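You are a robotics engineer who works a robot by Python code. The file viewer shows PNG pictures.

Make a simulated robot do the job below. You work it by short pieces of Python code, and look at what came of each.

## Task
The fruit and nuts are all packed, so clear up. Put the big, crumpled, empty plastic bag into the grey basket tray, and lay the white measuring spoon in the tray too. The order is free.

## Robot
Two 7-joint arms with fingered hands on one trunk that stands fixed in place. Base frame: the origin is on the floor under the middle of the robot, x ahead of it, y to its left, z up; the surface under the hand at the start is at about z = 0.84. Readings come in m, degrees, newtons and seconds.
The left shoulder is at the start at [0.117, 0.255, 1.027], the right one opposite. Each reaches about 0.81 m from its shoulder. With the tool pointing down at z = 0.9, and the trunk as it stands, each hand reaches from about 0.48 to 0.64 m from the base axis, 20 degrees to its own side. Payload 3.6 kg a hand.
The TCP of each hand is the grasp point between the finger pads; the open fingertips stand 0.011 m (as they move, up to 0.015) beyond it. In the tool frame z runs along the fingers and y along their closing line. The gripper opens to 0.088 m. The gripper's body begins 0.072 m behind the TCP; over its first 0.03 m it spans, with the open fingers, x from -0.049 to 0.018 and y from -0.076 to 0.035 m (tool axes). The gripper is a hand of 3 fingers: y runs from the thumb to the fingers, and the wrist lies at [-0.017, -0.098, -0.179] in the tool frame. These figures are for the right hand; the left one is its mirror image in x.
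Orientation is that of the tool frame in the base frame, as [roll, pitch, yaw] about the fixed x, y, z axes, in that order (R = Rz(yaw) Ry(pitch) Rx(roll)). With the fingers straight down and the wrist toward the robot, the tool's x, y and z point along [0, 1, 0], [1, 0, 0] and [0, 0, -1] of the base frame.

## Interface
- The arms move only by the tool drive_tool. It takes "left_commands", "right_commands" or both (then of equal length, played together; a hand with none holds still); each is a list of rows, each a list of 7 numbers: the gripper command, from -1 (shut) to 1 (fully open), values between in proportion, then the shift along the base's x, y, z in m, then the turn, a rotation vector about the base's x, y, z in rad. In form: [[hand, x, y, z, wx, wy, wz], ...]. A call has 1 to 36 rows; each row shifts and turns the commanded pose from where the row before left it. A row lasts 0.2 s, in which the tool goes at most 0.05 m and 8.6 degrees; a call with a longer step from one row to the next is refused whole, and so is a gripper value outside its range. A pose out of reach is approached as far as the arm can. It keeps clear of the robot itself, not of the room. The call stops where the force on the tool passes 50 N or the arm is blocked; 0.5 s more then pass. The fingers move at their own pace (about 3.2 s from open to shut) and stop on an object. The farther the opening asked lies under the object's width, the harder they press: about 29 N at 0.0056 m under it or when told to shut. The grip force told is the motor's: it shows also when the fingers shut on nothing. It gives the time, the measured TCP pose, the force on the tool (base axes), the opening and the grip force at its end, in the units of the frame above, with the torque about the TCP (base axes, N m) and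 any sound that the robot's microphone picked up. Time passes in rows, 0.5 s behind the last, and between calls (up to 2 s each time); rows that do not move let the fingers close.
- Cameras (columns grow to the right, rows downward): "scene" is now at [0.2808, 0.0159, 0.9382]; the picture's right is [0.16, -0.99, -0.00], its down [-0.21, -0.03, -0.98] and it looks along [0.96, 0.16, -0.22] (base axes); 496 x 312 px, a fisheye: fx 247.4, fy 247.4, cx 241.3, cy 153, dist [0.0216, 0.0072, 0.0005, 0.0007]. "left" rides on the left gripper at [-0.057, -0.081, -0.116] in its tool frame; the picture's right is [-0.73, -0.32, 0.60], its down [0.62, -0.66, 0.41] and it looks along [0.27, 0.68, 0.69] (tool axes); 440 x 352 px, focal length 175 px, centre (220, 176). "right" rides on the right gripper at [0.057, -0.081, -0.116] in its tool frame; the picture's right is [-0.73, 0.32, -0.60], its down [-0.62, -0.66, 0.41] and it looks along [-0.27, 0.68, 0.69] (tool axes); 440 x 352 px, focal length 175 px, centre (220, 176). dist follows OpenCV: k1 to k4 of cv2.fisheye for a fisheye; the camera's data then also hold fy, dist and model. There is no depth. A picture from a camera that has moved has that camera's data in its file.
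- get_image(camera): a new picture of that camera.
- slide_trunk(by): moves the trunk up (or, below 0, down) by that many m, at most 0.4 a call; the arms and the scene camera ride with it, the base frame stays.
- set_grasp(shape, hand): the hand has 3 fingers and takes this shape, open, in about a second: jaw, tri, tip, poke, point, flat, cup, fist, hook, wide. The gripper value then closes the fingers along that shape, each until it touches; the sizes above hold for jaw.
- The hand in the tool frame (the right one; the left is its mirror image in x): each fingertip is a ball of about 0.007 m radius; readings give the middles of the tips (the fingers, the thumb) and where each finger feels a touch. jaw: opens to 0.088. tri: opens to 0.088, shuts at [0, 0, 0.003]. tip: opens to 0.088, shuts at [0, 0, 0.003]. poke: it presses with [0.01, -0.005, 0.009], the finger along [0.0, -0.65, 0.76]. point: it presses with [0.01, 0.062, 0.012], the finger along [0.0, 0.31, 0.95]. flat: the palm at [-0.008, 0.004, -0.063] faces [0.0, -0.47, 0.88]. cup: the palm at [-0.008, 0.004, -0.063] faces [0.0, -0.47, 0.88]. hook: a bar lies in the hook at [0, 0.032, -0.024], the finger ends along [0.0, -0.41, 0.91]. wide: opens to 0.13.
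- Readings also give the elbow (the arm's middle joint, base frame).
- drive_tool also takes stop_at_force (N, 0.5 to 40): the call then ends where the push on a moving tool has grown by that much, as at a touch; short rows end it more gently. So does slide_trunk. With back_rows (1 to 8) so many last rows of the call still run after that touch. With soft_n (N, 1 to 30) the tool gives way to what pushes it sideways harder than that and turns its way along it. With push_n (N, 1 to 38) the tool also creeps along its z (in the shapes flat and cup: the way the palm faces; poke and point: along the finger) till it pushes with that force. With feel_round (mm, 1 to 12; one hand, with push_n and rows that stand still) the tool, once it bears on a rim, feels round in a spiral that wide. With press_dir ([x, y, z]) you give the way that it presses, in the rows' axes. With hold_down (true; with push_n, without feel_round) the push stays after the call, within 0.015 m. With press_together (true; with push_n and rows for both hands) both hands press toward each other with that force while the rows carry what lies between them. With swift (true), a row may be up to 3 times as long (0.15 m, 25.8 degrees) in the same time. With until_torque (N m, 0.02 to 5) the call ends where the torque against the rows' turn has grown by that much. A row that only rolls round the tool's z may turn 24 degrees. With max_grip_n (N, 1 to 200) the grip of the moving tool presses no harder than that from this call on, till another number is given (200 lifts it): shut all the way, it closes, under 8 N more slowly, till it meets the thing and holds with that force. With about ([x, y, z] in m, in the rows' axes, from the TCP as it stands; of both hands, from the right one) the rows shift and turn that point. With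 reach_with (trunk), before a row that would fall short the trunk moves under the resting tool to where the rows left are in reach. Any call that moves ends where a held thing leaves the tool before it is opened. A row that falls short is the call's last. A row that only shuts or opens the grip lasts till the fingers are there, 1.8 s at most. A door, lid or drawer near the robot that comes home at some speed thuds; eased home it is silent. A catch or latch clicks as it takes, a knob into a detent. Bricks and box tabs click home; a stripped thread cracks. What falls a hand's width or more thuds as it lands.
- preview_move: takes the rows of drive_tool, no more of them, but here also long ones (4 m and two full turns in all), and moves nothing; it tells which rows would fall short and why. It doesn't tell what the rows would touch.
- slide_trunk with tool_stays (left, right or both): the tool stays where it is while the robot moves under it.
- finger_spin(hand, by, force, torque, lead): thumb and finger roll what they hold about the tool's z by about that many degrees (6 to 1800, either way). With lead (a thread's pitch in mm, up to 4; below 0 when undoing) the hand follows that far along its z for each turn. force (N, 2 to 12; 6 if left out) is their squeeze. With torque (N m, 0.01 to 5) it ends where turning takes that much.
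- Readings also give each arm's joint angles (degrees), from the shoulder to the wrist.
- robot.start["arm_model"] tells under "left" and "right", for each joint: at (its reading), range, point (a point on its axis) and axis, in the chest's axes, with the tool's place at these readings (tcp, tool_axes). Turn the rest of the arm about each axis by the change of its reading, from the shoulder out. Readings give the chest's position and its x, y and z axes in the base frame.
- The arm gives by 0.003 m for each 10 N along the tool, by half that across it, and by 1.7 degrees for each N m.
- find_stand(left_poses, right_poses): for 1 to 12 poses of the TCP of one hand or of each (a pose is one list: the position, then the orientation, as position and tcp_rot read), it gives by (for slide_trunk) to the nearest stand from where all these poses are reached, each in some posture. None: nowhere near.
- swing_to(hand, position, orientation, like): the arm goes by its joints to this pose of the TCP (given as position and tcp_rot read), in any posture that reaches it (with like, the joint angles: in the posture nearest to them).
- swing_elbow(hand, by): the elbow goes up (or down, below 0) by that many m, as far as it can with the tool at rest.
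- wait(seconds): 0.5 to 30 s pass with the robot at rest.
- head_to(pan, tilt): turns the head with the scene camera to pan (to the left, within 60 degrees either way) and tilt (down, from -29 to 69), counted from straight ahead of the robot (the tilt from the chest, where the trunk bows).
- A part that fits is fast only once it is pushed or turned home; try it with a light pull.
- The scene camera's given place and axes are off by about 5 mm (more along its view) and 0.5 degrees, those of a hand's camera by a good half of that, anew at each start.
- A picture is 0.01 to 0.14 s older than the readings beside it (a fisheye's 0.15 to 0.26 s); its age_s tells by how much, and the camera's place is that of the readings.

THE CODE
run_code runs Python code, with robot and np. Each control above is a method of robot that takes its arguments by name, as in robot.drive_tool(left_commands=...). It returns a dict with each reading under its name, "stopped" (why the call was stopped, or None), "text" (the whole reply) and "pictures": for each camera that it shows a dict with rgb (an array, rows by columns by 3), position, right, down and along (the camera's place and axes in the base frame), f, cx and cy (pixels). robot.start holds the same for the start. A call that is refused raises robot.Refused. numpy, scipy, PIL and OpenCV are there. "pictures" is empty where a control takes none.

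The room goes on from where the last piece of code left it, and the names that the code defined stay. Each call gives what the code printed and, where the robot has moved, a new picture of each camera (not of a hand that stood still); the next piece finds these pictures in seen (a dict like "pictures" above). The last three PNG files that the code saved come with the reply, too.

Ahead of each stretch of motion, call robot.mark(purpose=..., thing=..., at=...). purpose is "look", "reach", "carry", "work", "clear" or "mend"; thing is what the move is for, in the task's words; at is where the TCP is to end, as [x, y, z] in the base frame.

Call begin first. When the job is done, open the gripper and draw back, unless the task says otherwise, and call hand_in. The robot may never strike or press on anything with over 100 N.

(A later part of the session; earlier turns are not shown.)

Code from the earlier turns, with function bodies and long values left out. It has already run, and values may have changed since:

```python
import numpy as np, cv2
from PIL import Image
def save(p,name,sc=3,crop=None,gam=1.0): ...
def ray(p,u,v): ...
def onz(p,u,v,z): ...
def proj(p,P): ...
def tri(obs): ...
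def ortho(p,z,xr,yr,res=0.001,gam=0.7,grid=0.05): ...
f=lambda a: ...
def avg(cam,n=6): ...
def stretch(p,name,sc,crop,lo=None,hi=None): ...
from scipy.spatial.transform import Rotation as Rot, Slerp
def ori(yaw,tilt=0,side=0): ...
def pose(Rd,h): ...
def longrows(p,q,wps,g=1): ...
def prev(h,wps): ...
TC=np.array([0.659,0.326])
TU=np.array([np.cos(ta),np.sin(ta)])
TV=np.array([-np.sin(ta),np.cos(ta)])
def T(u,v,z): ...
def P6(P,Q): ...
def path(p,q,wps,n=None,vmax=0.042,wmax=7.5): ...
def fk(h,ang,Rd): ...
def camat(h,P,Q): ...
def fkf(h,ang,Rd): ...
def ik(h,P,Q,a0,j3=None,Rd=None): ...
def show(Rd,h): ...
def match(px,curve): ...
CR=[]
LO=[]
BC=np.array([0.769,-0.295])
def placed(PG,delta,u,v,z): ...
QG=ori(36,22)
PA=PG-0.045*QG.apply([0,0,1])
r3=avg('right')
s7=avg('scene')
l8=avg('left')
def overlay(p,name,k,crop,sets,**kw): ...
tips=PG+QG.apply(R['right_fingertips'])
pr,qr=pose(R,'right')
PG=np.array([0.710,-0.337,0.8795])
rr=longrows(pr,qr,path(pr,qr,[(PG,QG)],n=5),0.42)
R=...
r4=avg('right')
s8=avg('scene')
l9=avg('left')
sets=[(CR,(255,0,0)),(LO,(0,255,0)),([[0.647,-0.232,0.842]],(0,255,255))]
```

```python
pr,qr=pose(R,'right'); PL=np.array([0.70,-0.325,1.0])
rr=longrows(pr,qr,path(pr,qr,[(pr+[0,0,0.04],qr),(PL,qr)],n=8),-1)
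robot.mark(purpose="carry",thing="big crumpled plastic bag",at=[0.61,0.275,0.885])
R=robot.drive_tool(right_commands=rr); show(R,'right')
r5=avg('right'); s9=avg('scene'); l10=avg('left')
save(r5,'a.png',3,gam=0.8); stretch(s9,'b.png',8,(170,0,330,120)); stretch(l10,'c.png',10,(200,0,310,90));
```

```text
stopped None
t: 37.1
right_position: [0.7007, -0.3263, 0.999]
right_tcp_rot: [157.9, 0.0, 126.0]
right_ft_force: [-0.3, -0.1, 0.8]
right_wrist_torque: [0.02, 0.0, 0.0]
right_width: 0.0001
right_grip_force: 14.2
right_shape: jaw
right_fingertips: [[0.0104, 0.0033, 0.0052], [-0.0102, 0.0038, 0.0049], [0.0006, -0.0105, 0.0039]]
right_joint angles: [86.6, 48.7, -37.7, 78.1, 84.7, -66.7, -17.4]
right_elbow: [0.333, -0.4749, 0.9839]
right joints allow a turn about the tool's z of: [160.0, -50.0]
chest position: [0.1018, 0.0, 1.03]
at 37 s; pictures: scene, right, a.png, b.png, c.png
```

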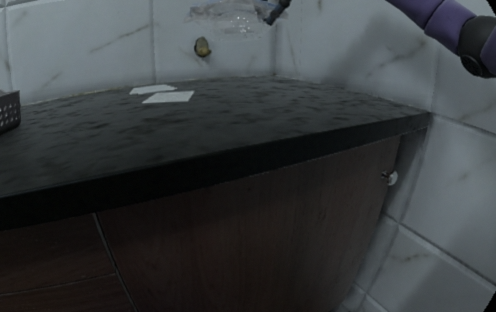

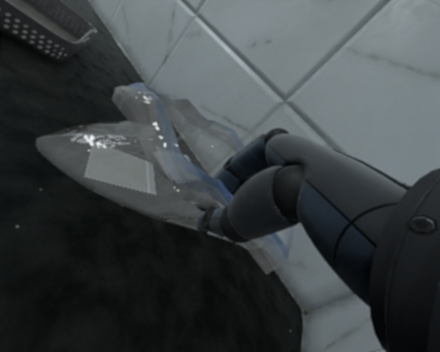

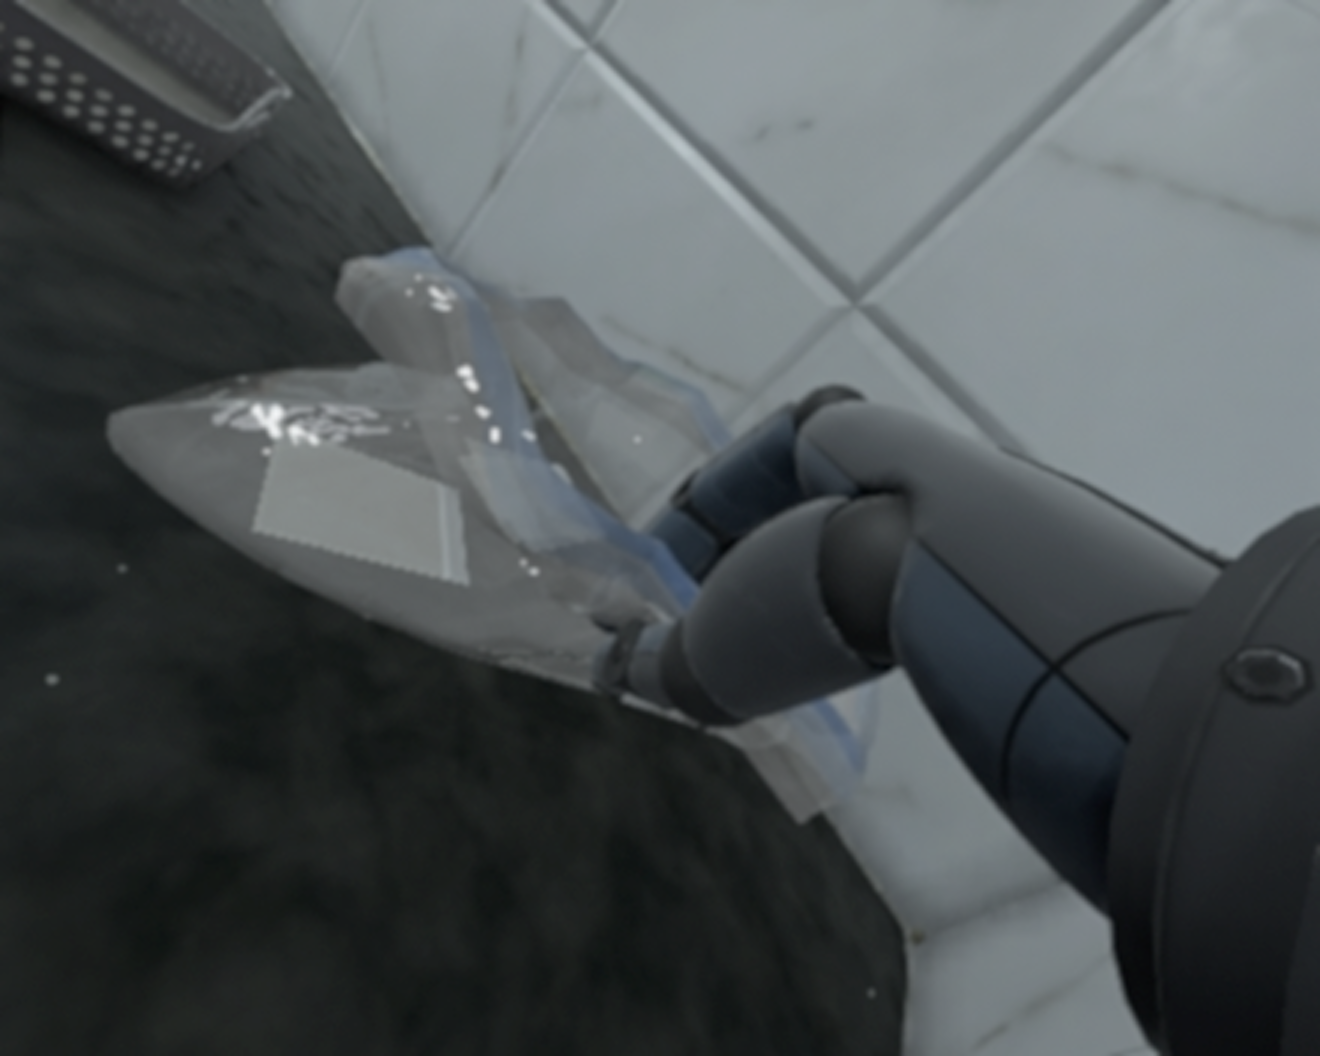

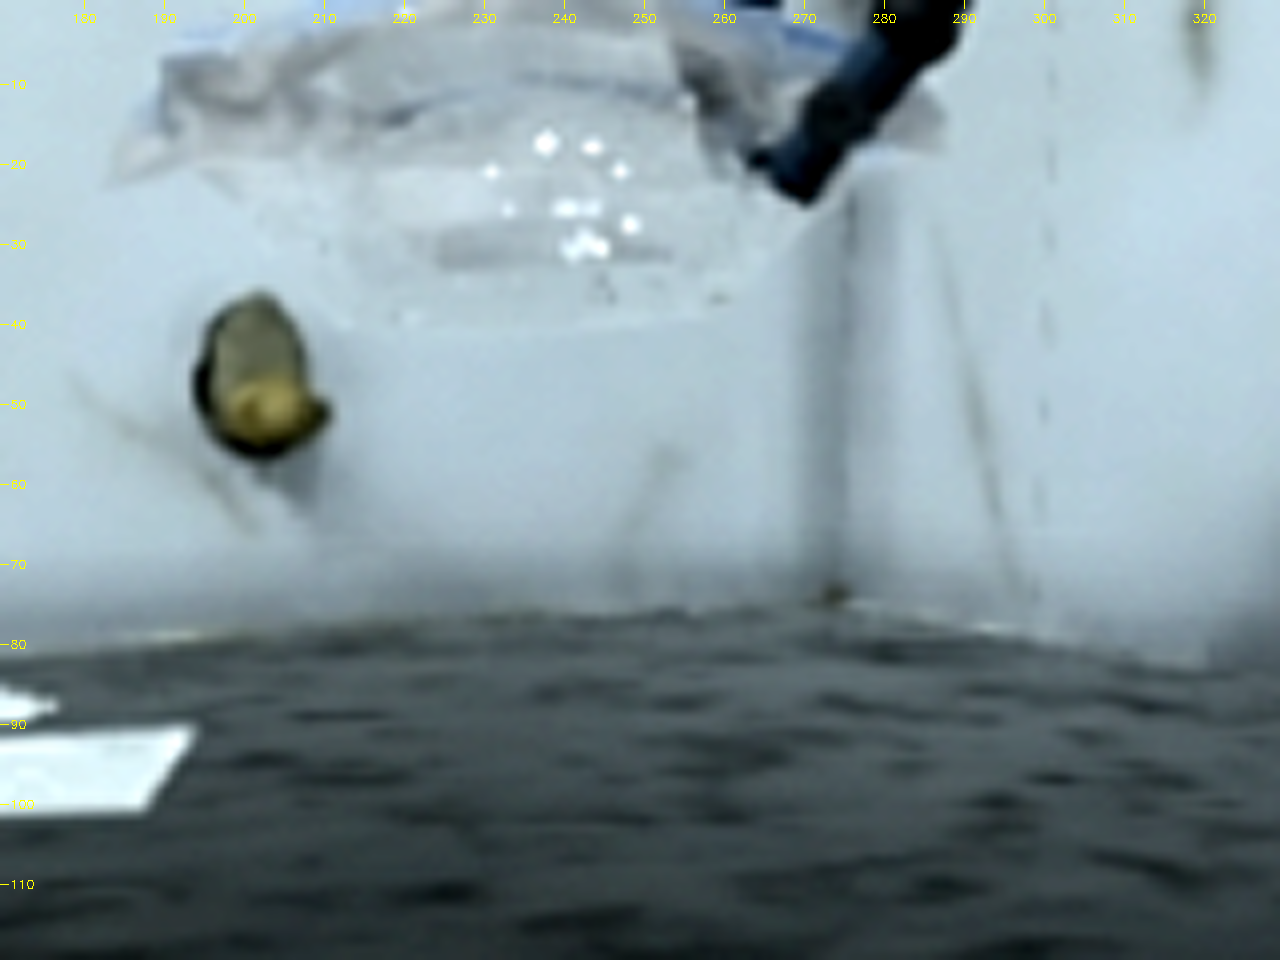

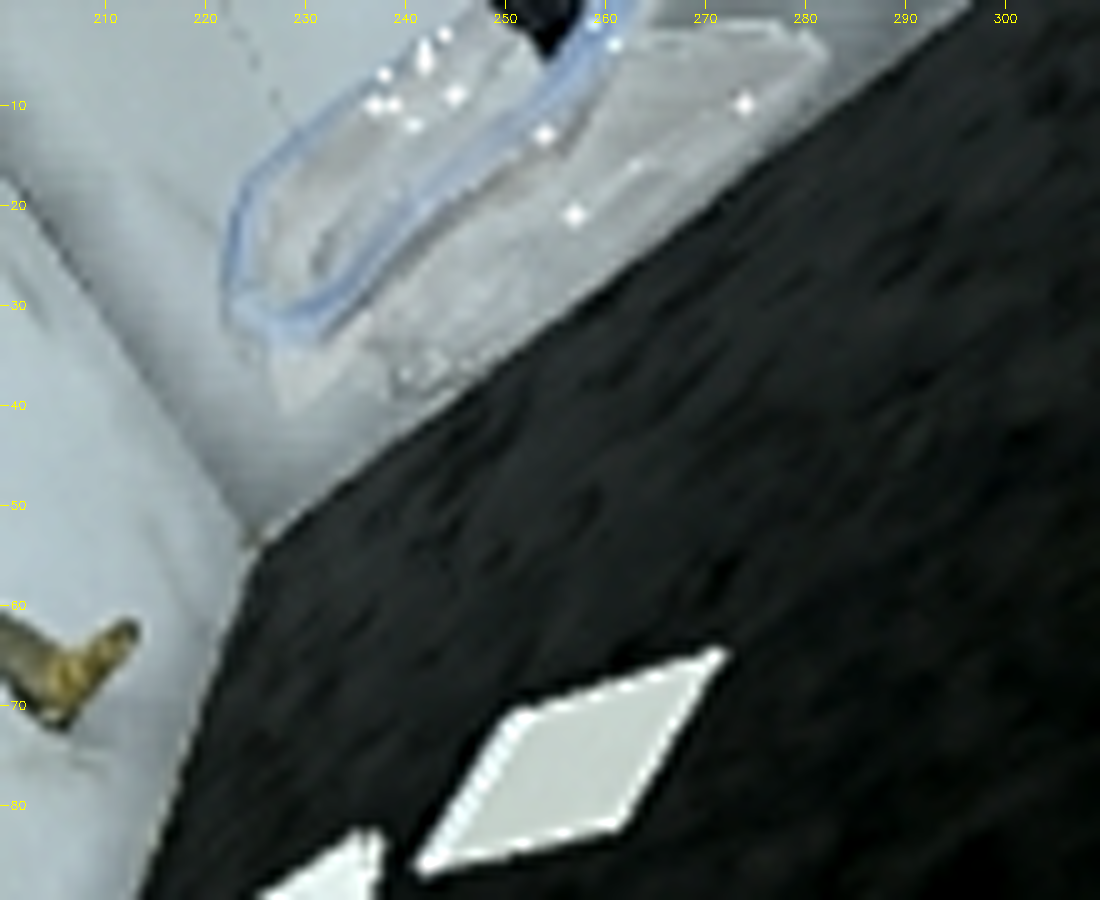

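```python
pr,qr=pose(R,'right')
A=tri([(r5,37,143),(l10,281.7,5.5),(s9,245,33)]); B=tri([(s9,183.5,22),(l10,228,40)]); C=tri([(r5,267,274),(s9,287,18)])
print(A,B,C,sep='\n')
print('on counter, gripped',tri([(r4,41,139),(l9,290.3,40),(s8,245,100)]),tri([(s8,187.5,70),(l9,241,65.5)]))
print('before',tri([(r3,72,160),(l8,286.3,44),(s7,234.5,99.5)]),tri([(s7,187.5,71),(l8,238,68)]))
near,lt,rt=A[0],B[0],C[0]
mid=(lt+rt)/2; ax=(mid-near)[:2]; print('axis',np.degrees(np.arctan2(ax[1],ax[0])),np.linalg.norm(ax),'width',np.linalg.norm(lt-rt))
def uv_(P): d=np.array(P)[:2]-TC; return np.array([d@TU,d@TV,P[2]]).round(3)
for delta in [-6,-3,0,3]:
    D=Rot.from_euler('z',delta,degrees=True); rel=[D.apply(x-pr) for x in (near,lt,rt)]
    u=-0.128-rel[0][:2]@TU; v=-(rel[1][:2]@TV+rel[2][:2]@TV)/2
    PP=T(u,v,0.884); QP=D*qr
    wps=[([0.66,-0.10,1.0],qr),(PP+[0,-0.1,0.115],QP),(PP+[0,0,0.10],QP),(PP+[0,0,0.05],QP),(PP,QP)]
    print(delta,PP.round(3),uv_(PP),[uv_(PP+x) for x in rel],robot.preview_move(right_commands=longrows(pr,qr,wps,-1))['text'].split('\n')[0])
```

```text
(array([ 0.614 , -0.2327,  0.9606]), [array([0.7, 5.7]), array([0.8, 2.1]), array([-0.5, -5.6])])
(array([ 0.8109, -0.1928,  0.9965]), [array([ 0.6, -1.8]), array([0.4, 1.2])])
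(array([ 0.7079, -0.3874,  1.0002]), [array([ 0. , -0.4]), array([0.1, 0.1])])
on counter, gripped (array([ 0.6275, -0.2411,  0.8474]), [array([0.3, 2.3]), array([0.6, 0.7]), array([-0.3, -2.5])]) (array([ 0.8248, -0.2021,  0.8872]), [array([ 0.3, -1. ]), array([0.2, 0.6])])
before (array([ 0.6441, -0.2316,  0.8461]), [array([-0.4,  0.4]), array([0.3, 1.1]), array([ 0.6, -2.4])]) (array([ 0.8442, -0.2076,  0.8835]), [array([ 0.3, -0.9]), array([0.2, 0.5])])
axis -21.542770280741156 0.15631992835208183 width 0.22020865105621987
-6 [0.622 0.283 0.884] [-0.013 -0.055  0.884] [array([-0.128, -0.   ,  0.846]), array([0.04 , 0.109, 0.882]), array([ 0.016, -0.109,  0.885])] right hand would fall short: row 3, 4, 5 (row 3: joint 2 at its end (1 is at the shoulder); short by 0.027 m and 0.0 degrees; no clear posture reaches the last pose from here; it does with the tool turned by [14.0, -4.0, 4.0] degrees about the base axes; with reach_with the robot looks for a place from which the rows are in reach)
-3 [0.623 0.28  0.884] [-0.01  -0.057  0.884] [array([-0.128, -0.009,  0.846]), array([0.034, 0.11 , 0.882]), array([ 0.022, -0.11 ,  0.885])] right hand would fall short: row 3, 4, 5 (row 3: joint 2 at its end (1 is at the shoulder); short by 0.019 m and 0.0 degrees; no clear posture reaches the last pose from here; it does with the tool turned by [14.0, -4.0, 4.0] degrees about the base axes; with reach_with the robot looks for a place from which the rows are in reach)
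0 [0.625 0.277 0.884] [-0.008 -0.059  0.884] [array([-0.128, -0.017,  0.846]), array([0.028, 0.11 , 0.882]), array([ 0.027, -0.11 ,  0.885])] right hand would fall short: row 3, 4, 5 (row 3: joint 2 at its end (1 is at the shoulder); short by 0.012 m and 0.0 degrees; the last pose is in reach with the trunk moved by -0.1 m; with reach_with the robot looks for a place from which the rows are in reach)
3 [0.626 0.275 0.884] [-0.006 -0.061  0.884] [array([-0.128, -0.025,  0.846]), array([0.021, 0.11 , 0.882]), array([ 0.032, -0.11 ,  0.885])] right hand would fall short: row 3, 4, 5 (row 3: joint 2 at its end (1 is at the shoulder); short by 0.007 m and 0.0 degrees; the last pose is in reach with the trunk moved by -0.1 m; with reach_with the robot looks for a place from which the rows are in reach)
at 37 s; pictures: scene
```

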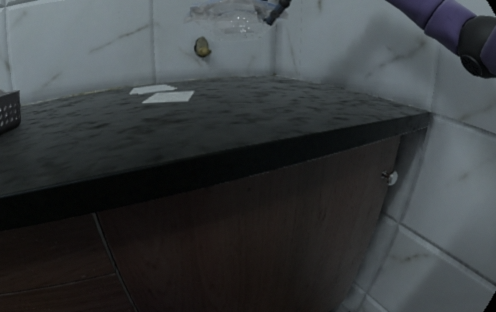

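```python
def plan(delta,tilt,utip=-0.134,z=0.884,dv=0):
    QP=ori(36+delta,tilt); D=QP*qr.inv(); rel=[D.apply(x-pr) for x in (near,lt,rt)]
    u=utip-rel[0][:2]@TU; v=-(rel[1][:2]@TV+rel[2][:2]@TV)/2+dv
    return T(u,v,z),QP,rel
for delta,tilt in [(0,26),(2,26),(0,28),(2,28)]:
    PP,QP,rel=plan(delta,tilt)
    W=path(pr,qr,[([0.665,-0.10,1.0],ori(36,24)),(PP+[0.008,-0.08,0.108],QP),(PP+[0,0,0.08],QP)],vmax=0.036)
    print(delta,tilt,len(W),PP.round(3),uv_(PP),[uv_(PP+x) for x in rel],robot.preview_move(right_commands=longrows(pr,qr,W+[(PP+[0,0,0.04],QP),(PP,QP)],-1))['text'].split('\n')[0])
```

```text
0 26 19 [0.618 0.28  0.884] [-0.015 -0.059  0.884] [array([-0.134, -0.014,  0.845]), array([0.021, 0.11 , 0.893]), array([ 0.02 , -0.11 ,  0.883])] right hand would fall short: row 19 (row 19: joint 2 at its end (1 is at the shoulder); short by 0.005 m and 0.0 degrees; the last pose is in reach with the trunk moved by -0.05 m; with reach_with the robot looks for a place from which the rows are in reach)
2 26 19 [0.619 0.279 0.884] [-0.013 -0.06   0.884] [array([-0.134, -0.02 ,  0.845]), array([0.016, 0.11 , 0.893]), array([ 0.023, -0.11 ,  0.883])] every row is in reach
0 28 19 [0.618 0.281 0.884] [-0.016 -0.059  0.884] [array([-0.134, -0.013,  0.844]), array([0.02 , 0.11 , 0.899]), array([ 0.019, -0.11 ,  0.882])] every row is in reach
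2 28 19 [0.619 0.279 0.884] [-0.014 -0.06   0.884] [array([-0.134, -0.018,  0.844]), array([0.015, 0.11 , 0.899]), array([ 0.023, -0.11 ,  0.882])] every row is in reach
at 37 s; pictures: scene
```

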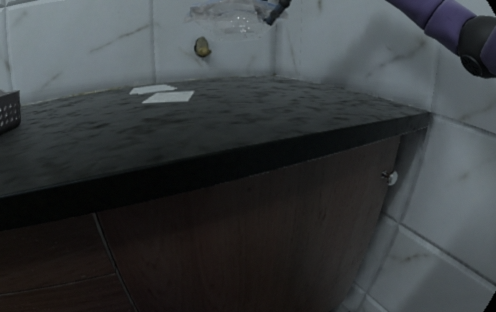

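```python
PP,QP,rel=plan(1,28)
W=path(pr,qr,[([0.665,-0.10,1.0],ori(36,24)),(PP+[0.008,-0.08,0.108],QP),(PP+[0,0,0.08],QP)],vmax=0.034)
rr=longrows(pr,qr,W,-1)
t=robot.preview_move(right_commands=rr)['text']; print(len(rr),t)
if t.startswith('every row'):
    robot.mark(purpose="carry",thing="big crumpled plastic bag",at=list(map(float,PP)))
    R=robot.drive_tool(right_commands=rr); show(R,'right')
    robot.mark(purpose="look",thing="grey basket tray",at=R['right_position'])
    R=robot.head_to(pan=36,tilt=0); print(R['text'].split('\n')[-2:])
    r6=avg('right'); s10=avg('scene'); l11=avg('left')
    save(r6,'a.png',3,gam=0.8); save(s10,'b.png',3,gam=0.7); stretch(l11,'c.png',6,(170,40,410,250));
```

```text
20 every row is in reach
right fingertips at the last pose, as now bent (base frame): [[0.615, 0.293, 0.961], [0.627, 0.277, 0.961], [0.61, 0.278, 0.955]]
stopped None
t: 41.9
right_position: [0.615, 0.283, 0.9665]
right_tcp_rot: [151.9, 0.3, 127.1]
right_ft_force: [0.2, 0.2, -0.2]
right_wrist_torque: [0.05, 0.02, 0.03]
right_width: 0.0001
right_grip_force: 14.0
right_shape: jaw
right_fingertips: [[0.0104, 0.0033, 0.0052], [-0.0102, 0.0038, 0.0049], [0.0006, -0.0105, 0.0039]]
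right_joint angles: [109.1, -22.3, -84.4, 55.1, 40.2, -49.8, 57.9]
right_elbow: [0.3952, -0.1098, 1.0538]
right joints allow a turn about the tool's z of: [0.0, -30.0]
chest position: [0.103, 0.0013, 1.0308]
['head pan, tilt: [35.9, 22.8]', 'cut short: leg 1']
at 44 s; pictures: scene, right, a.png, b.png, c.png
```

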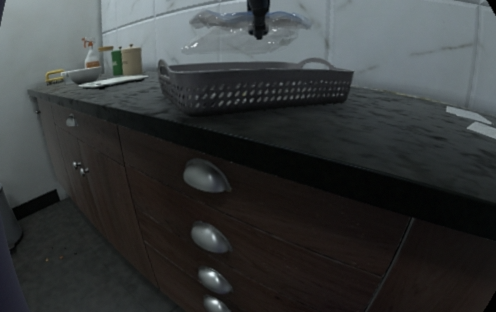

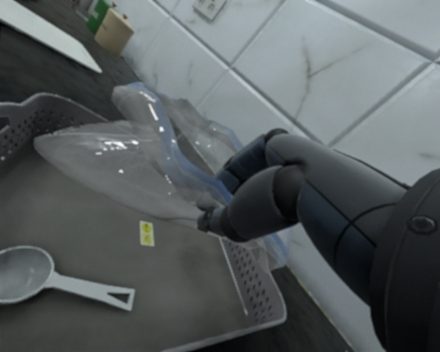

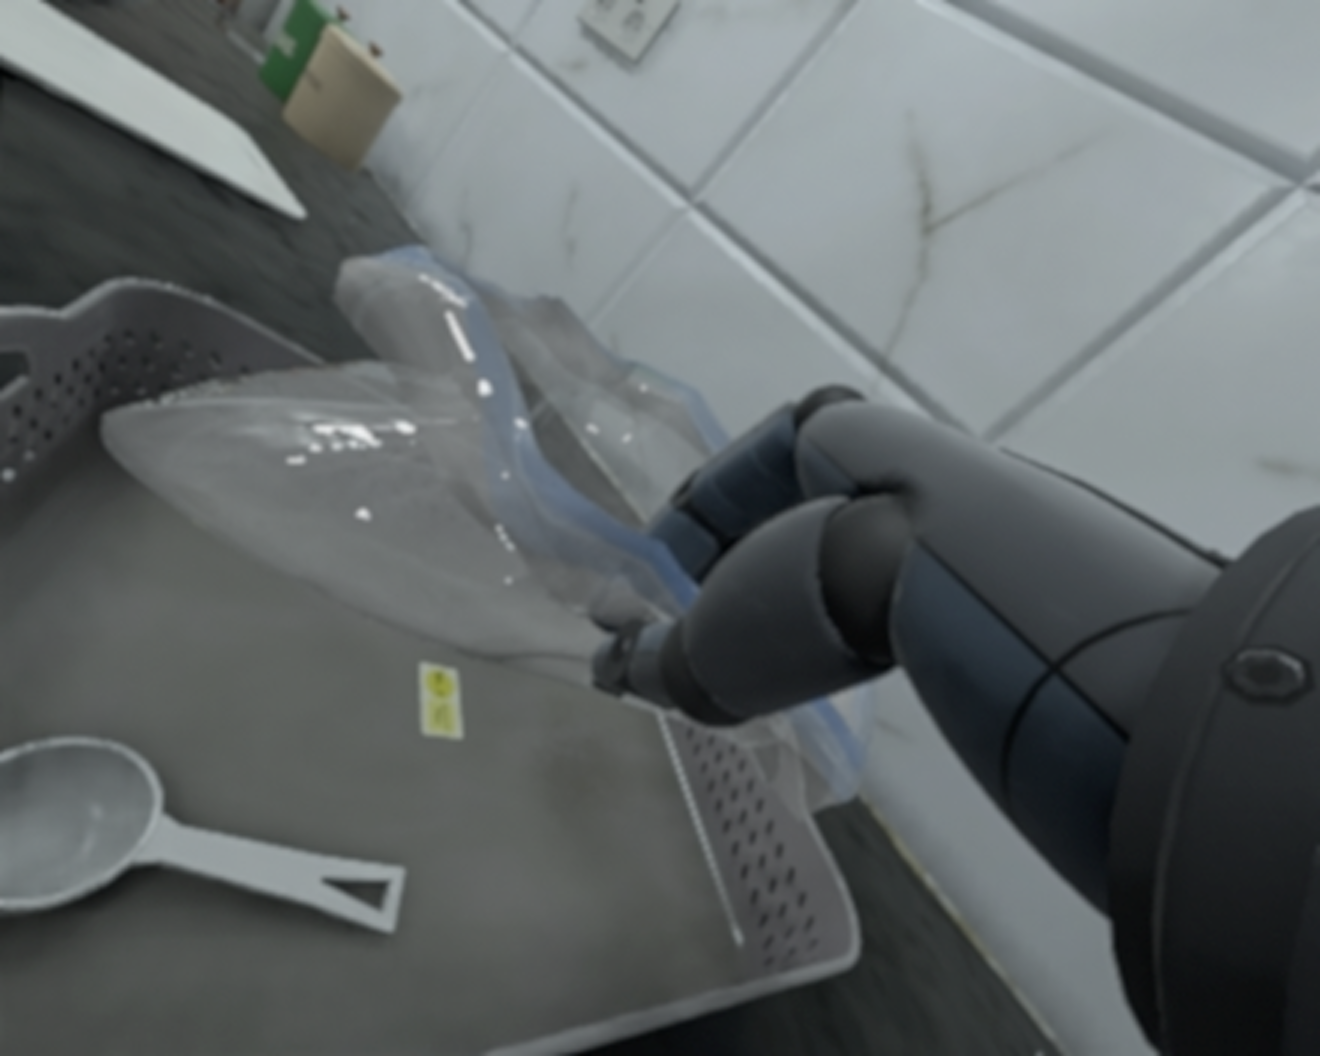

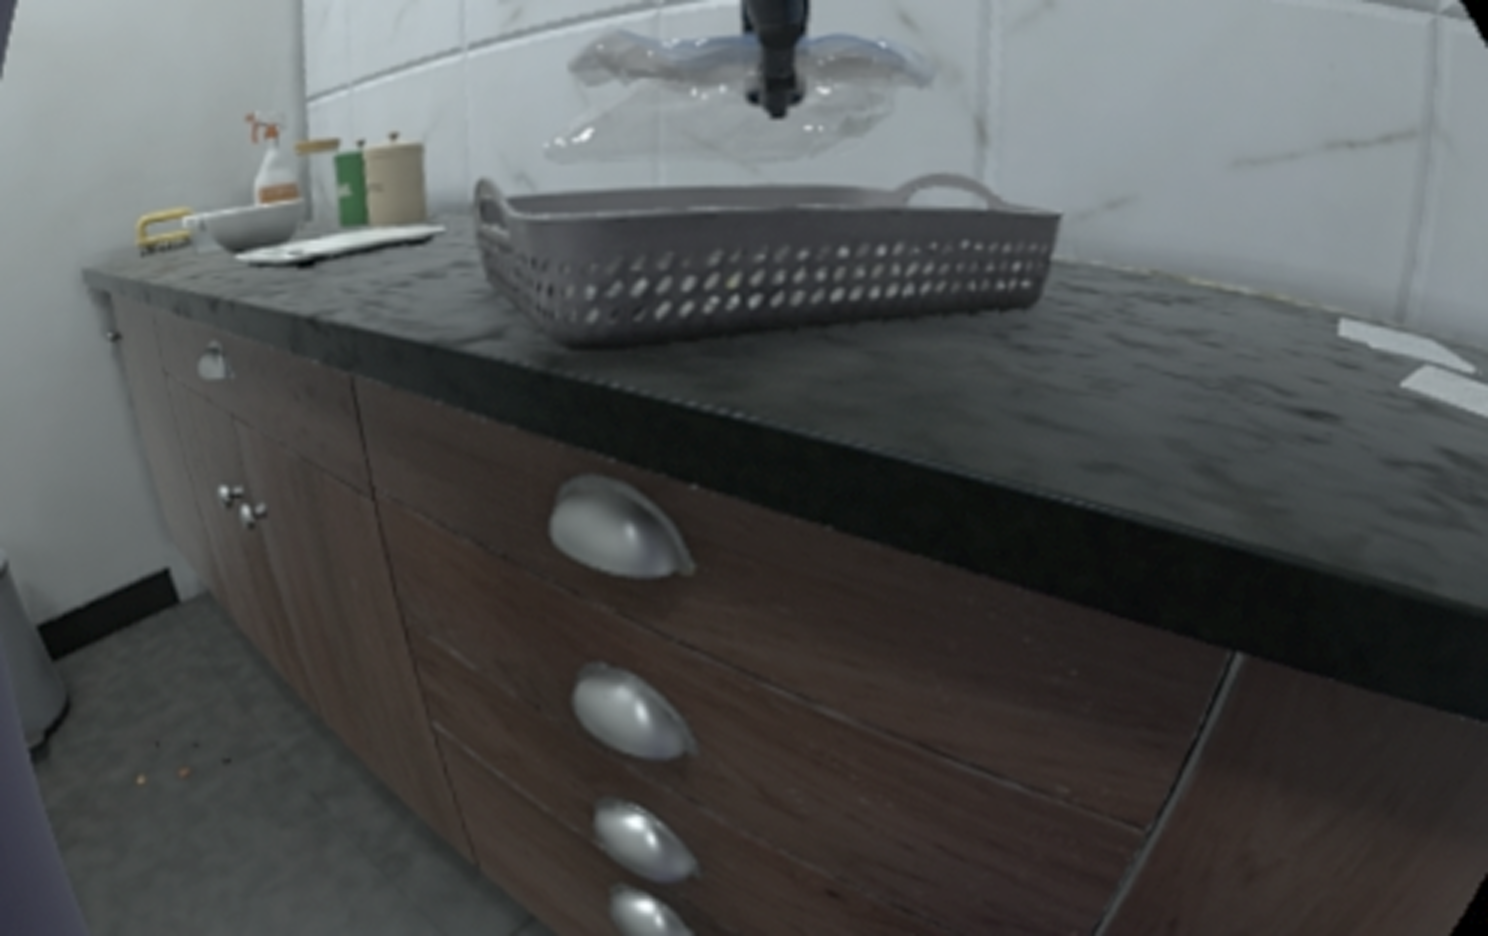

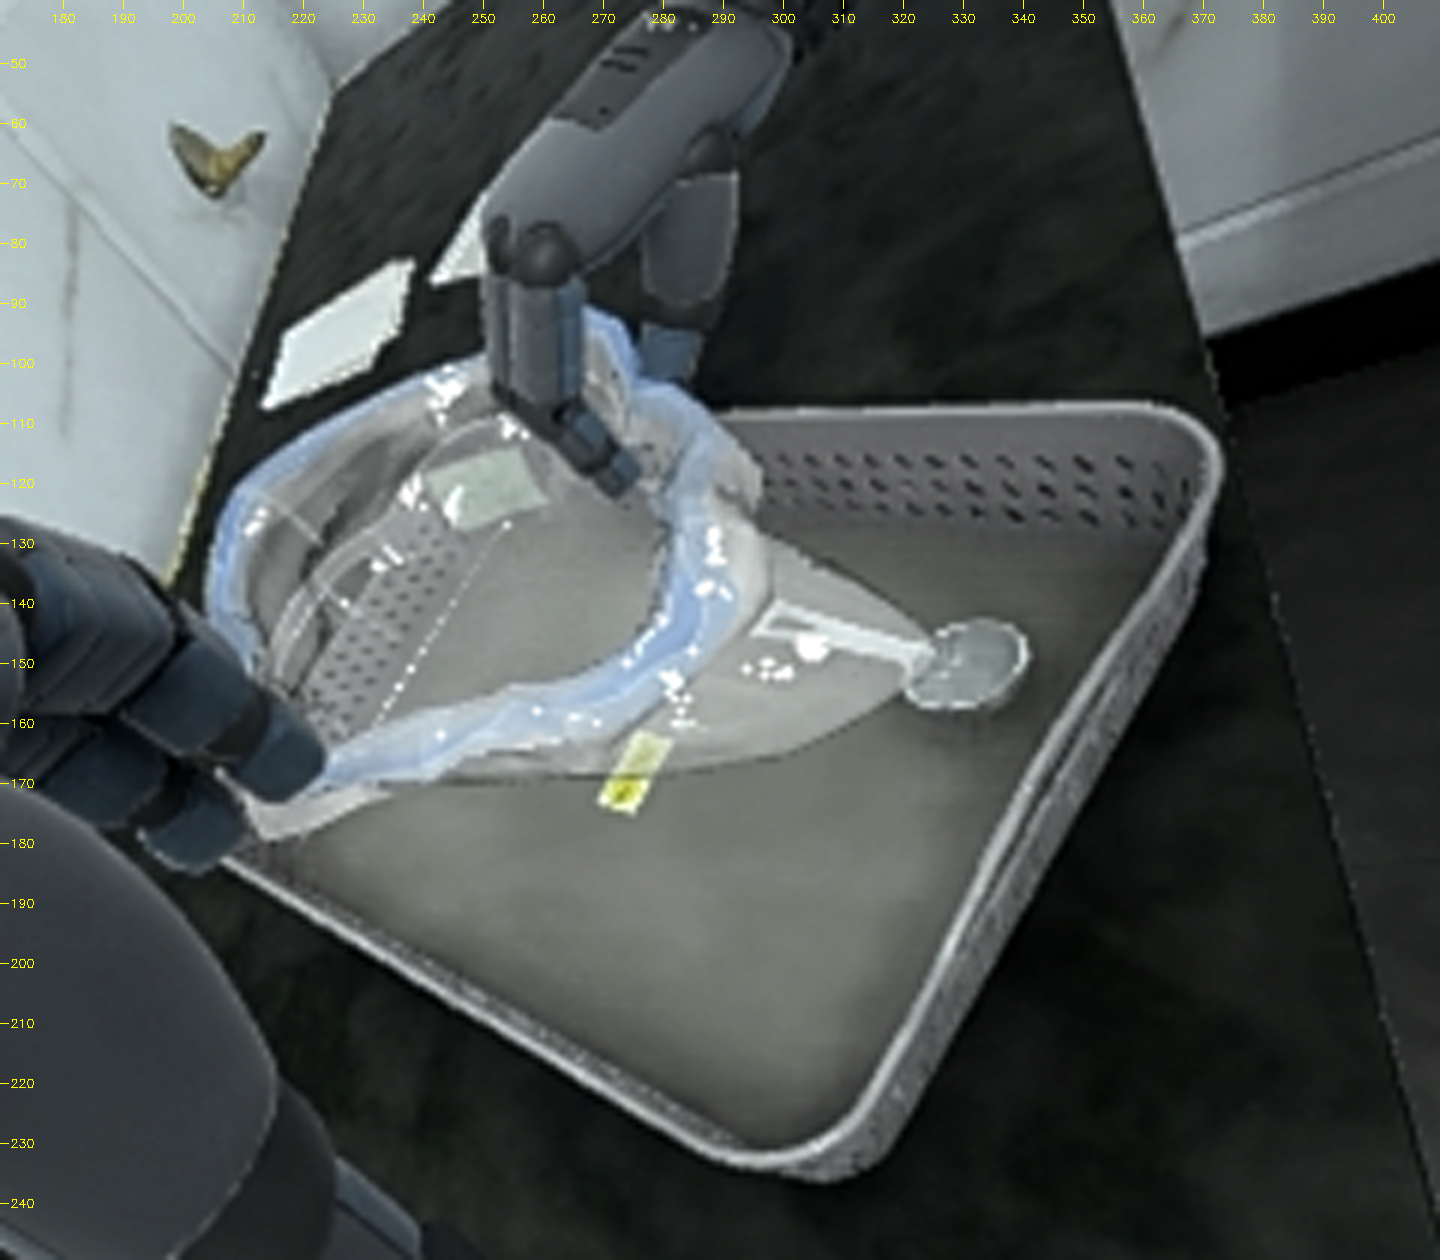

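```python
pr,qr=pose(R,'right')
A=tri([(r6,35,142),(l11,325,150),(s10,182,50.5)]); C=tri([(r6,267,273),(s10,311,27)])
print(A,uv_(A[0])); print(C,uv_(C[0])); print('left tip',uv_(onz(l11,213,179,0.98)),uv_(onz(l11,213,179,0.975)))
print('far seam',uv_(onz(l11,210,121,0.995)), 'far bottom',uv_(onz(l11,229,142,0.935)))
print('tcp',uv_(pr))
print('spoon',uv_(onz(l11,330.5,150,0.856)),uv_(onz(r6,f(404),f(868),0.845)),uv_(onz(r6,f(395),f(932),0.845)),uv_(onz(r6,f(70),f(740),0.856)))
print('rim',[uv_(onz(l11,u,v,0.9)) for u,v in [(300,108),(350,107),(220,190),(280,226),(318,215),(366,131)]])
print('bottom z',[ (lambda d:(s10['position']+d*0.47)[2])(ray(s10,u,v)).round(3) for u,v in [(250,54),(265,53)]])
stretch(s10,'a.png',7,(150,0,360,120));
```

```text
(array([0.5291, 0.3727, 0.9296]), [array([3.7, 6.4]), array([-0.9,  0.1]), array([-2.6, -1.3])]) [-0.137 -0.019  0.93 ]
(array([0.6502, 0.2094, 0.9604]), [array([9.9, 1.9]), array([-3.9,  3.5])]) [ 0.046 -0.107  0.96 ]
left tip [0.011 0.115 0.98 ] [0.017 0.114 0.975]
far seam [ 0.136 -0.015  0.995] far bottom [0.096 0.003 0.935]
tcp [-0.019 -0.059  0.966]
spoon [-0.111 -0.064  0.856] [-0.023 -0.067  0.845] [-0.026 -0.085  0.845] [-0.117 -0.041  0.856]
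rim [array([-0.021, -0.136,  0.9  ]), array([-0.124, -0.135,  0.9  ]), array([0.065, 0.123, 0.9  ]), array([-0.12 ,  0.125,  0.9  ]), array([-0.165,  0.08 ,  0.9  ]), array([-0.167, -0.083,  0.9  ])]
bottom z [np.float64(0.918), np.float64(0.921)]
at 44 s; pictures: a.png
```

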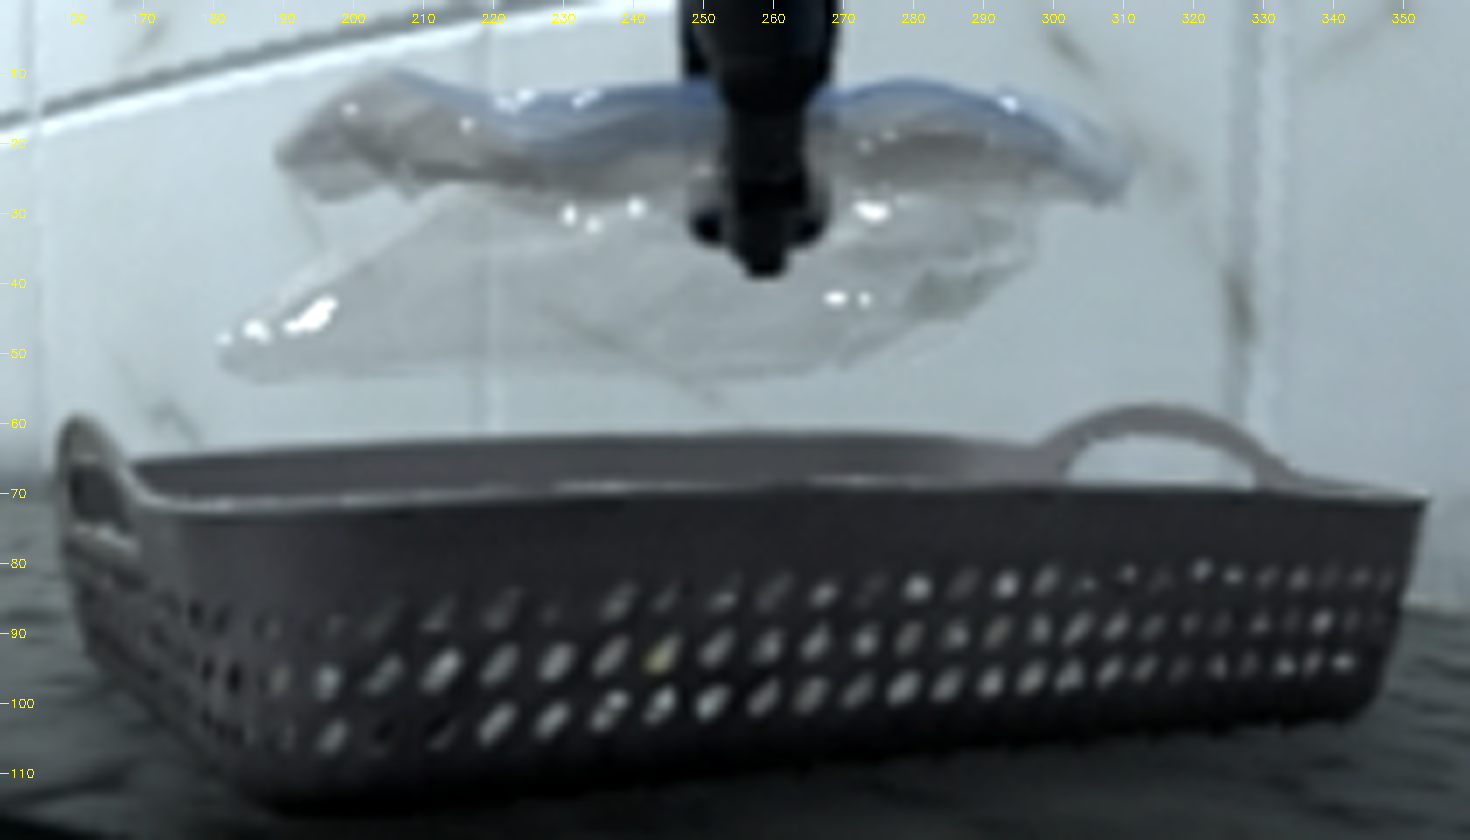

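```python
PP=T(-0.009,-0.060,0.8855)
rr=longrows(pr,qr,path(pr,qr,[(PP+[0,0,0.035],qr),(PP,qr)],n=8),-1)
t=robot.preview_move(right_commands=rr)['text']; print(t)
if t.startswith('every row'):
    robot.mark(purpose="carry",thing="big crumpled plastic bag",at=list(map(float,PP)))
    R=robot.drive_tool(right_commands=rr,stop_at_force=3.5); show(R,'right'); print(uv_(R['right_position']))
    r7=avg('right'); s11=avg('scene'); l12=avg('left')
    save(r7,'a.png',3,gam=0.8); stretch(s11,'b.png',6,(150,0,360,120)); stretch(l12,'c.png',6,(170,40,410,250));
```

```text
every row is in reach
right fingertips at the last pose, as now bent (base frame): [[0.623, 0.287, 0.88], [0.635, 0.271, 0.88], [0.618, 0.273, 0.874]]
stopped None
t: 47.5
right_position: [0.626, 0.2759, 0.8822]
right_tcp_rot: [152.0, 0.2, 126.6]
right_ft_force: [-1.1, 0.0, 0.1]
right_wrist_torque: [0.04, -0.01, -0.03]
right_width: 0.0001
right_grip_force: 14.5
right_shape: jaw
right_fingertips: [[0.0104, 0.0033, 0.0052], [-0.0102, 0.0038, 0.0049], [0.0006, -0.0105, 0.0039]]
right_joint angles: [100.1, -21.6, -89.9, 54.2, 30.7, -44.8, 63.9]
right_elbow: [0.3958, -0.1105, 1.0055]
right joints allow a turn about the tool's z of: [0.0, -20.0]
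chest position: [0.103, 0.0014, 1.0305]
[-0.006 -0.06   0.882]
at 48 s; pictures: scene, right, a.png, b.png, c.png
```

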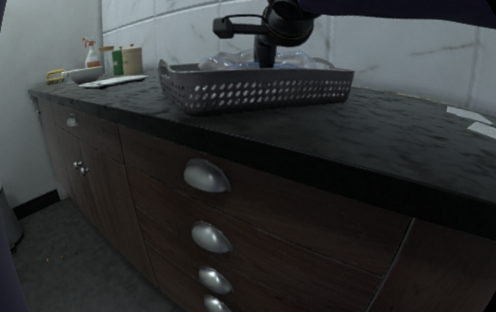

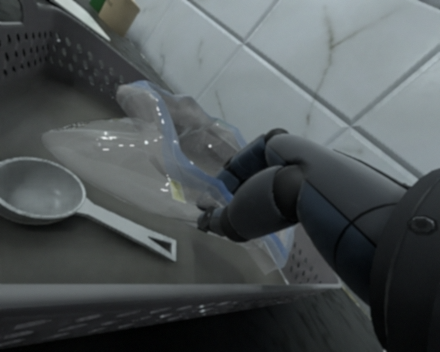

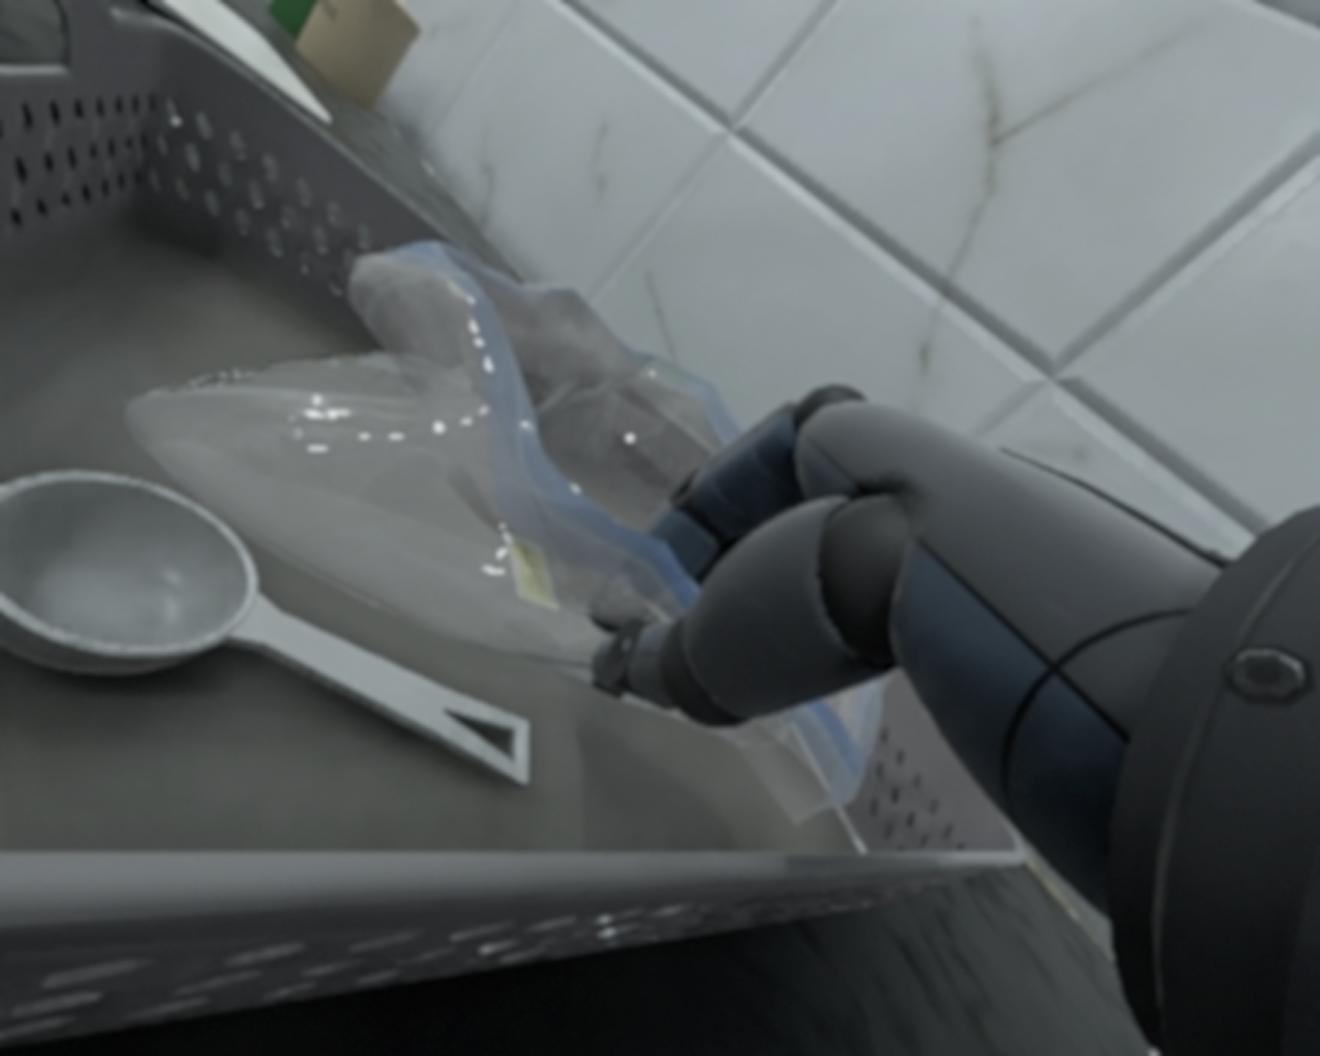

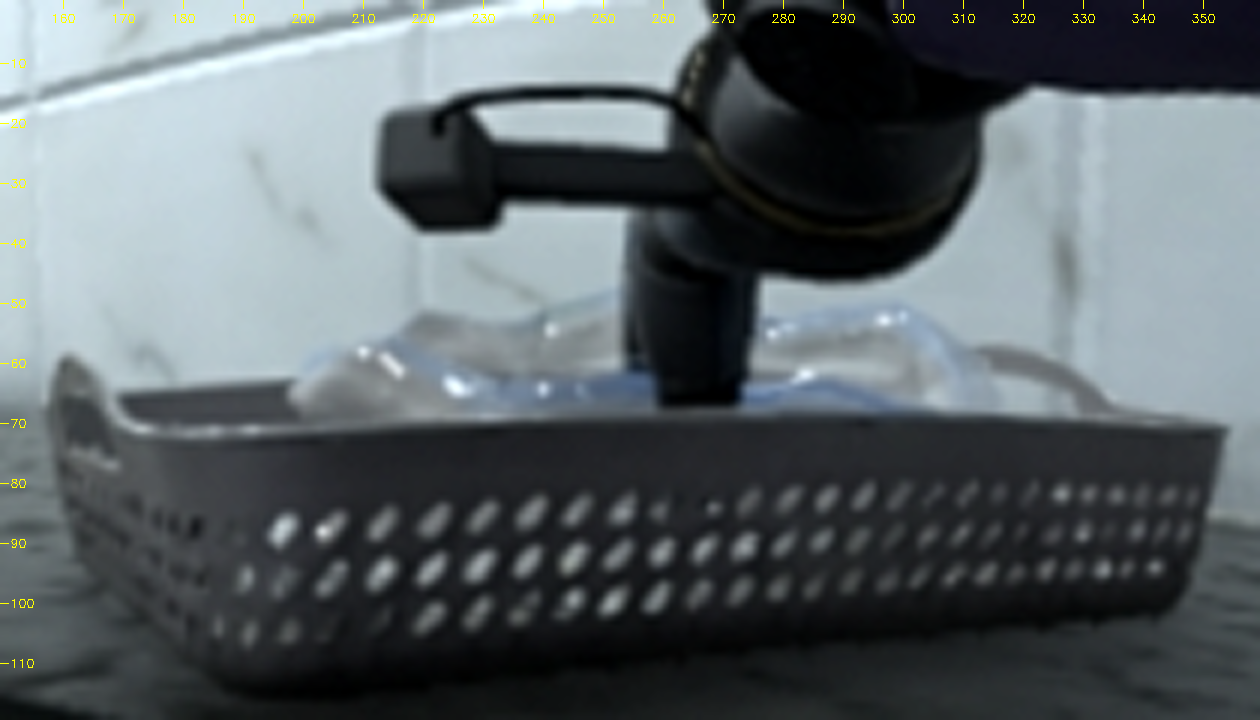

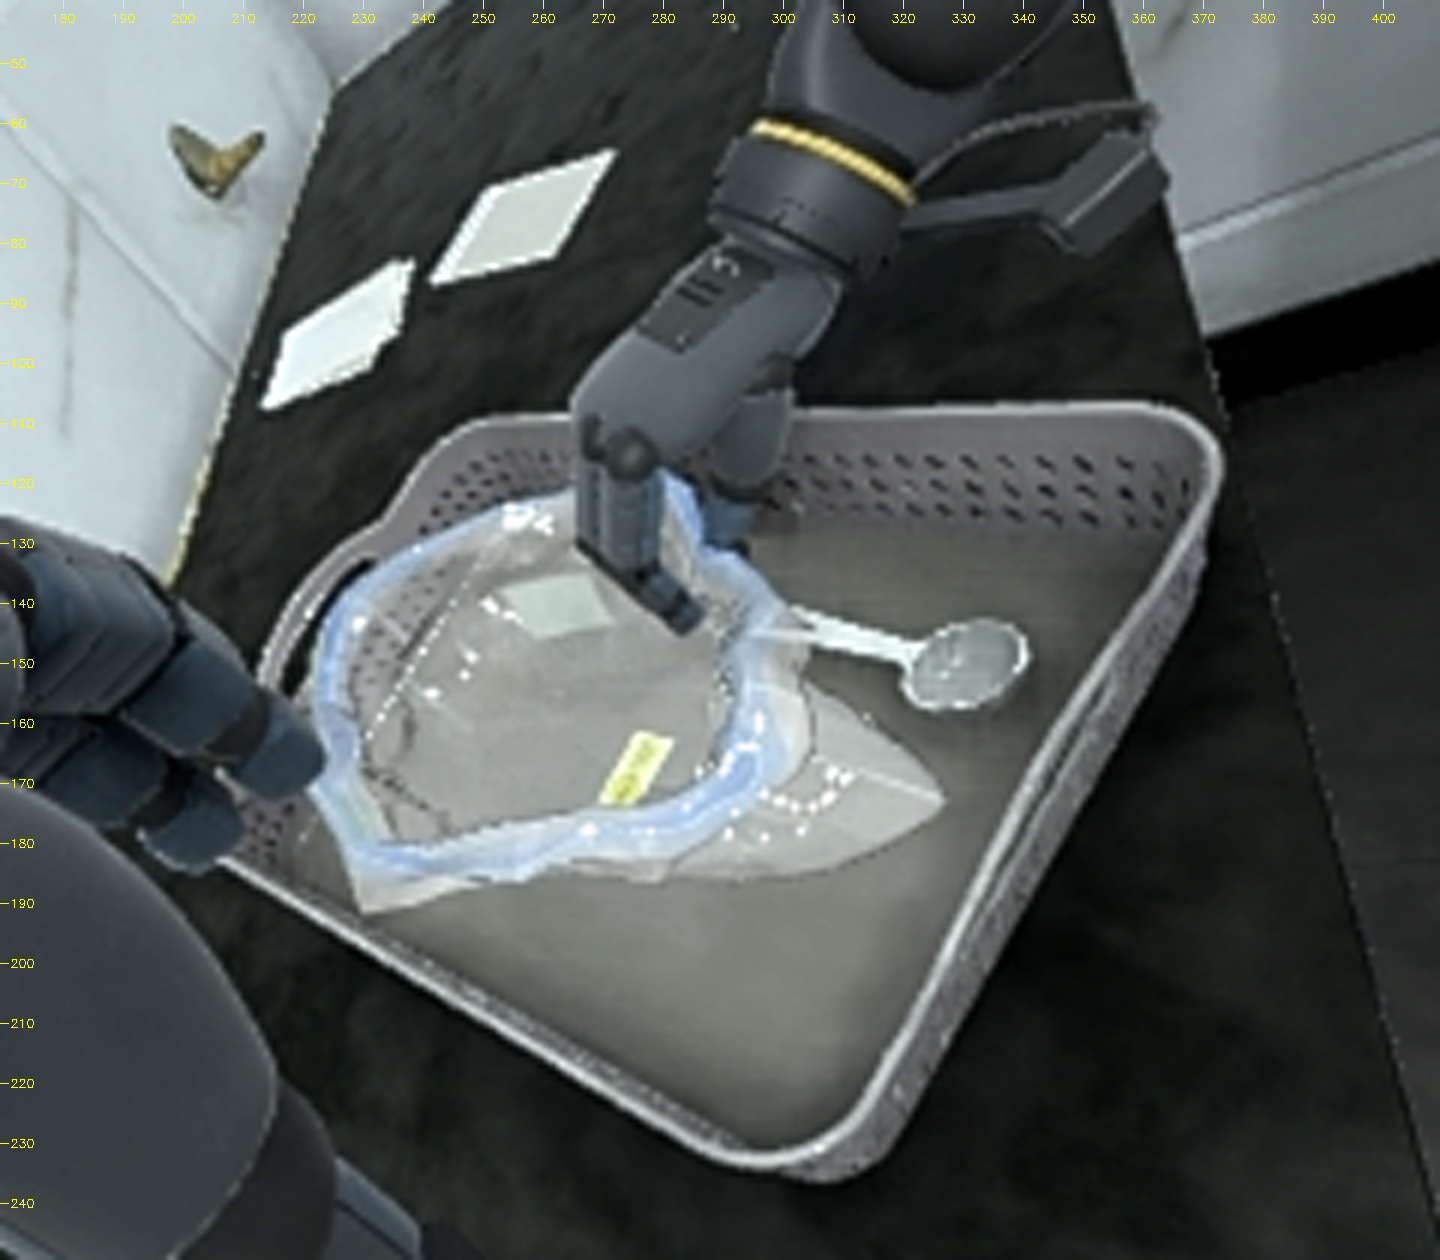

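```python
PF=np.array([0.55,0.06,1.06]); QF=ori(25,18)
robot.mark(purpose="clear",thing="big crumpled plastic bag",at=list(map(float,PF)))
R=robot.drive_tool(right_commands=[[0.05,0,0,0,0,0,0]]); show(R,'right')
r8=avg('right'); l13=avg('left')
save(r8,'a.png',3,gam=0.8); stretch(l13,'c.png',6,(170,40,410,250));
```

```text
stopped None
t: 48.7
right_position: [0.6254, 0.276, 0.8825]
right_tcp_rot: [152.0, 0.2, 126.6]
right_ft_force: [-0.5, -0.6, -0.1]
right_mean force: [-0.09, -0.38, 0.21]
right_wrist_torque: [-0.02, 0.04, -0.03]
right_width: 0.0443
right_grip_force: 0.1
right_shape: jaw
right_fingertips: [[0.0092, 0.0297, 0.0037], [-0.0104, 0.0301, 0.0029], [-0.001, -0.0308, 0.0031]]
right_joint angles: [100.2, -21.5, -89.9, 54.3, 30.7, -44.8, 63.9]
right_elbow: [0.3936, -0.114, 1.0069]
right joints allow a turn about the tool's z of: [0.0, -20.0]
chest position: [0.1031, 0.0014, 1.0305]
at 49 s; pictures: scene, right, a.png, c.png
```

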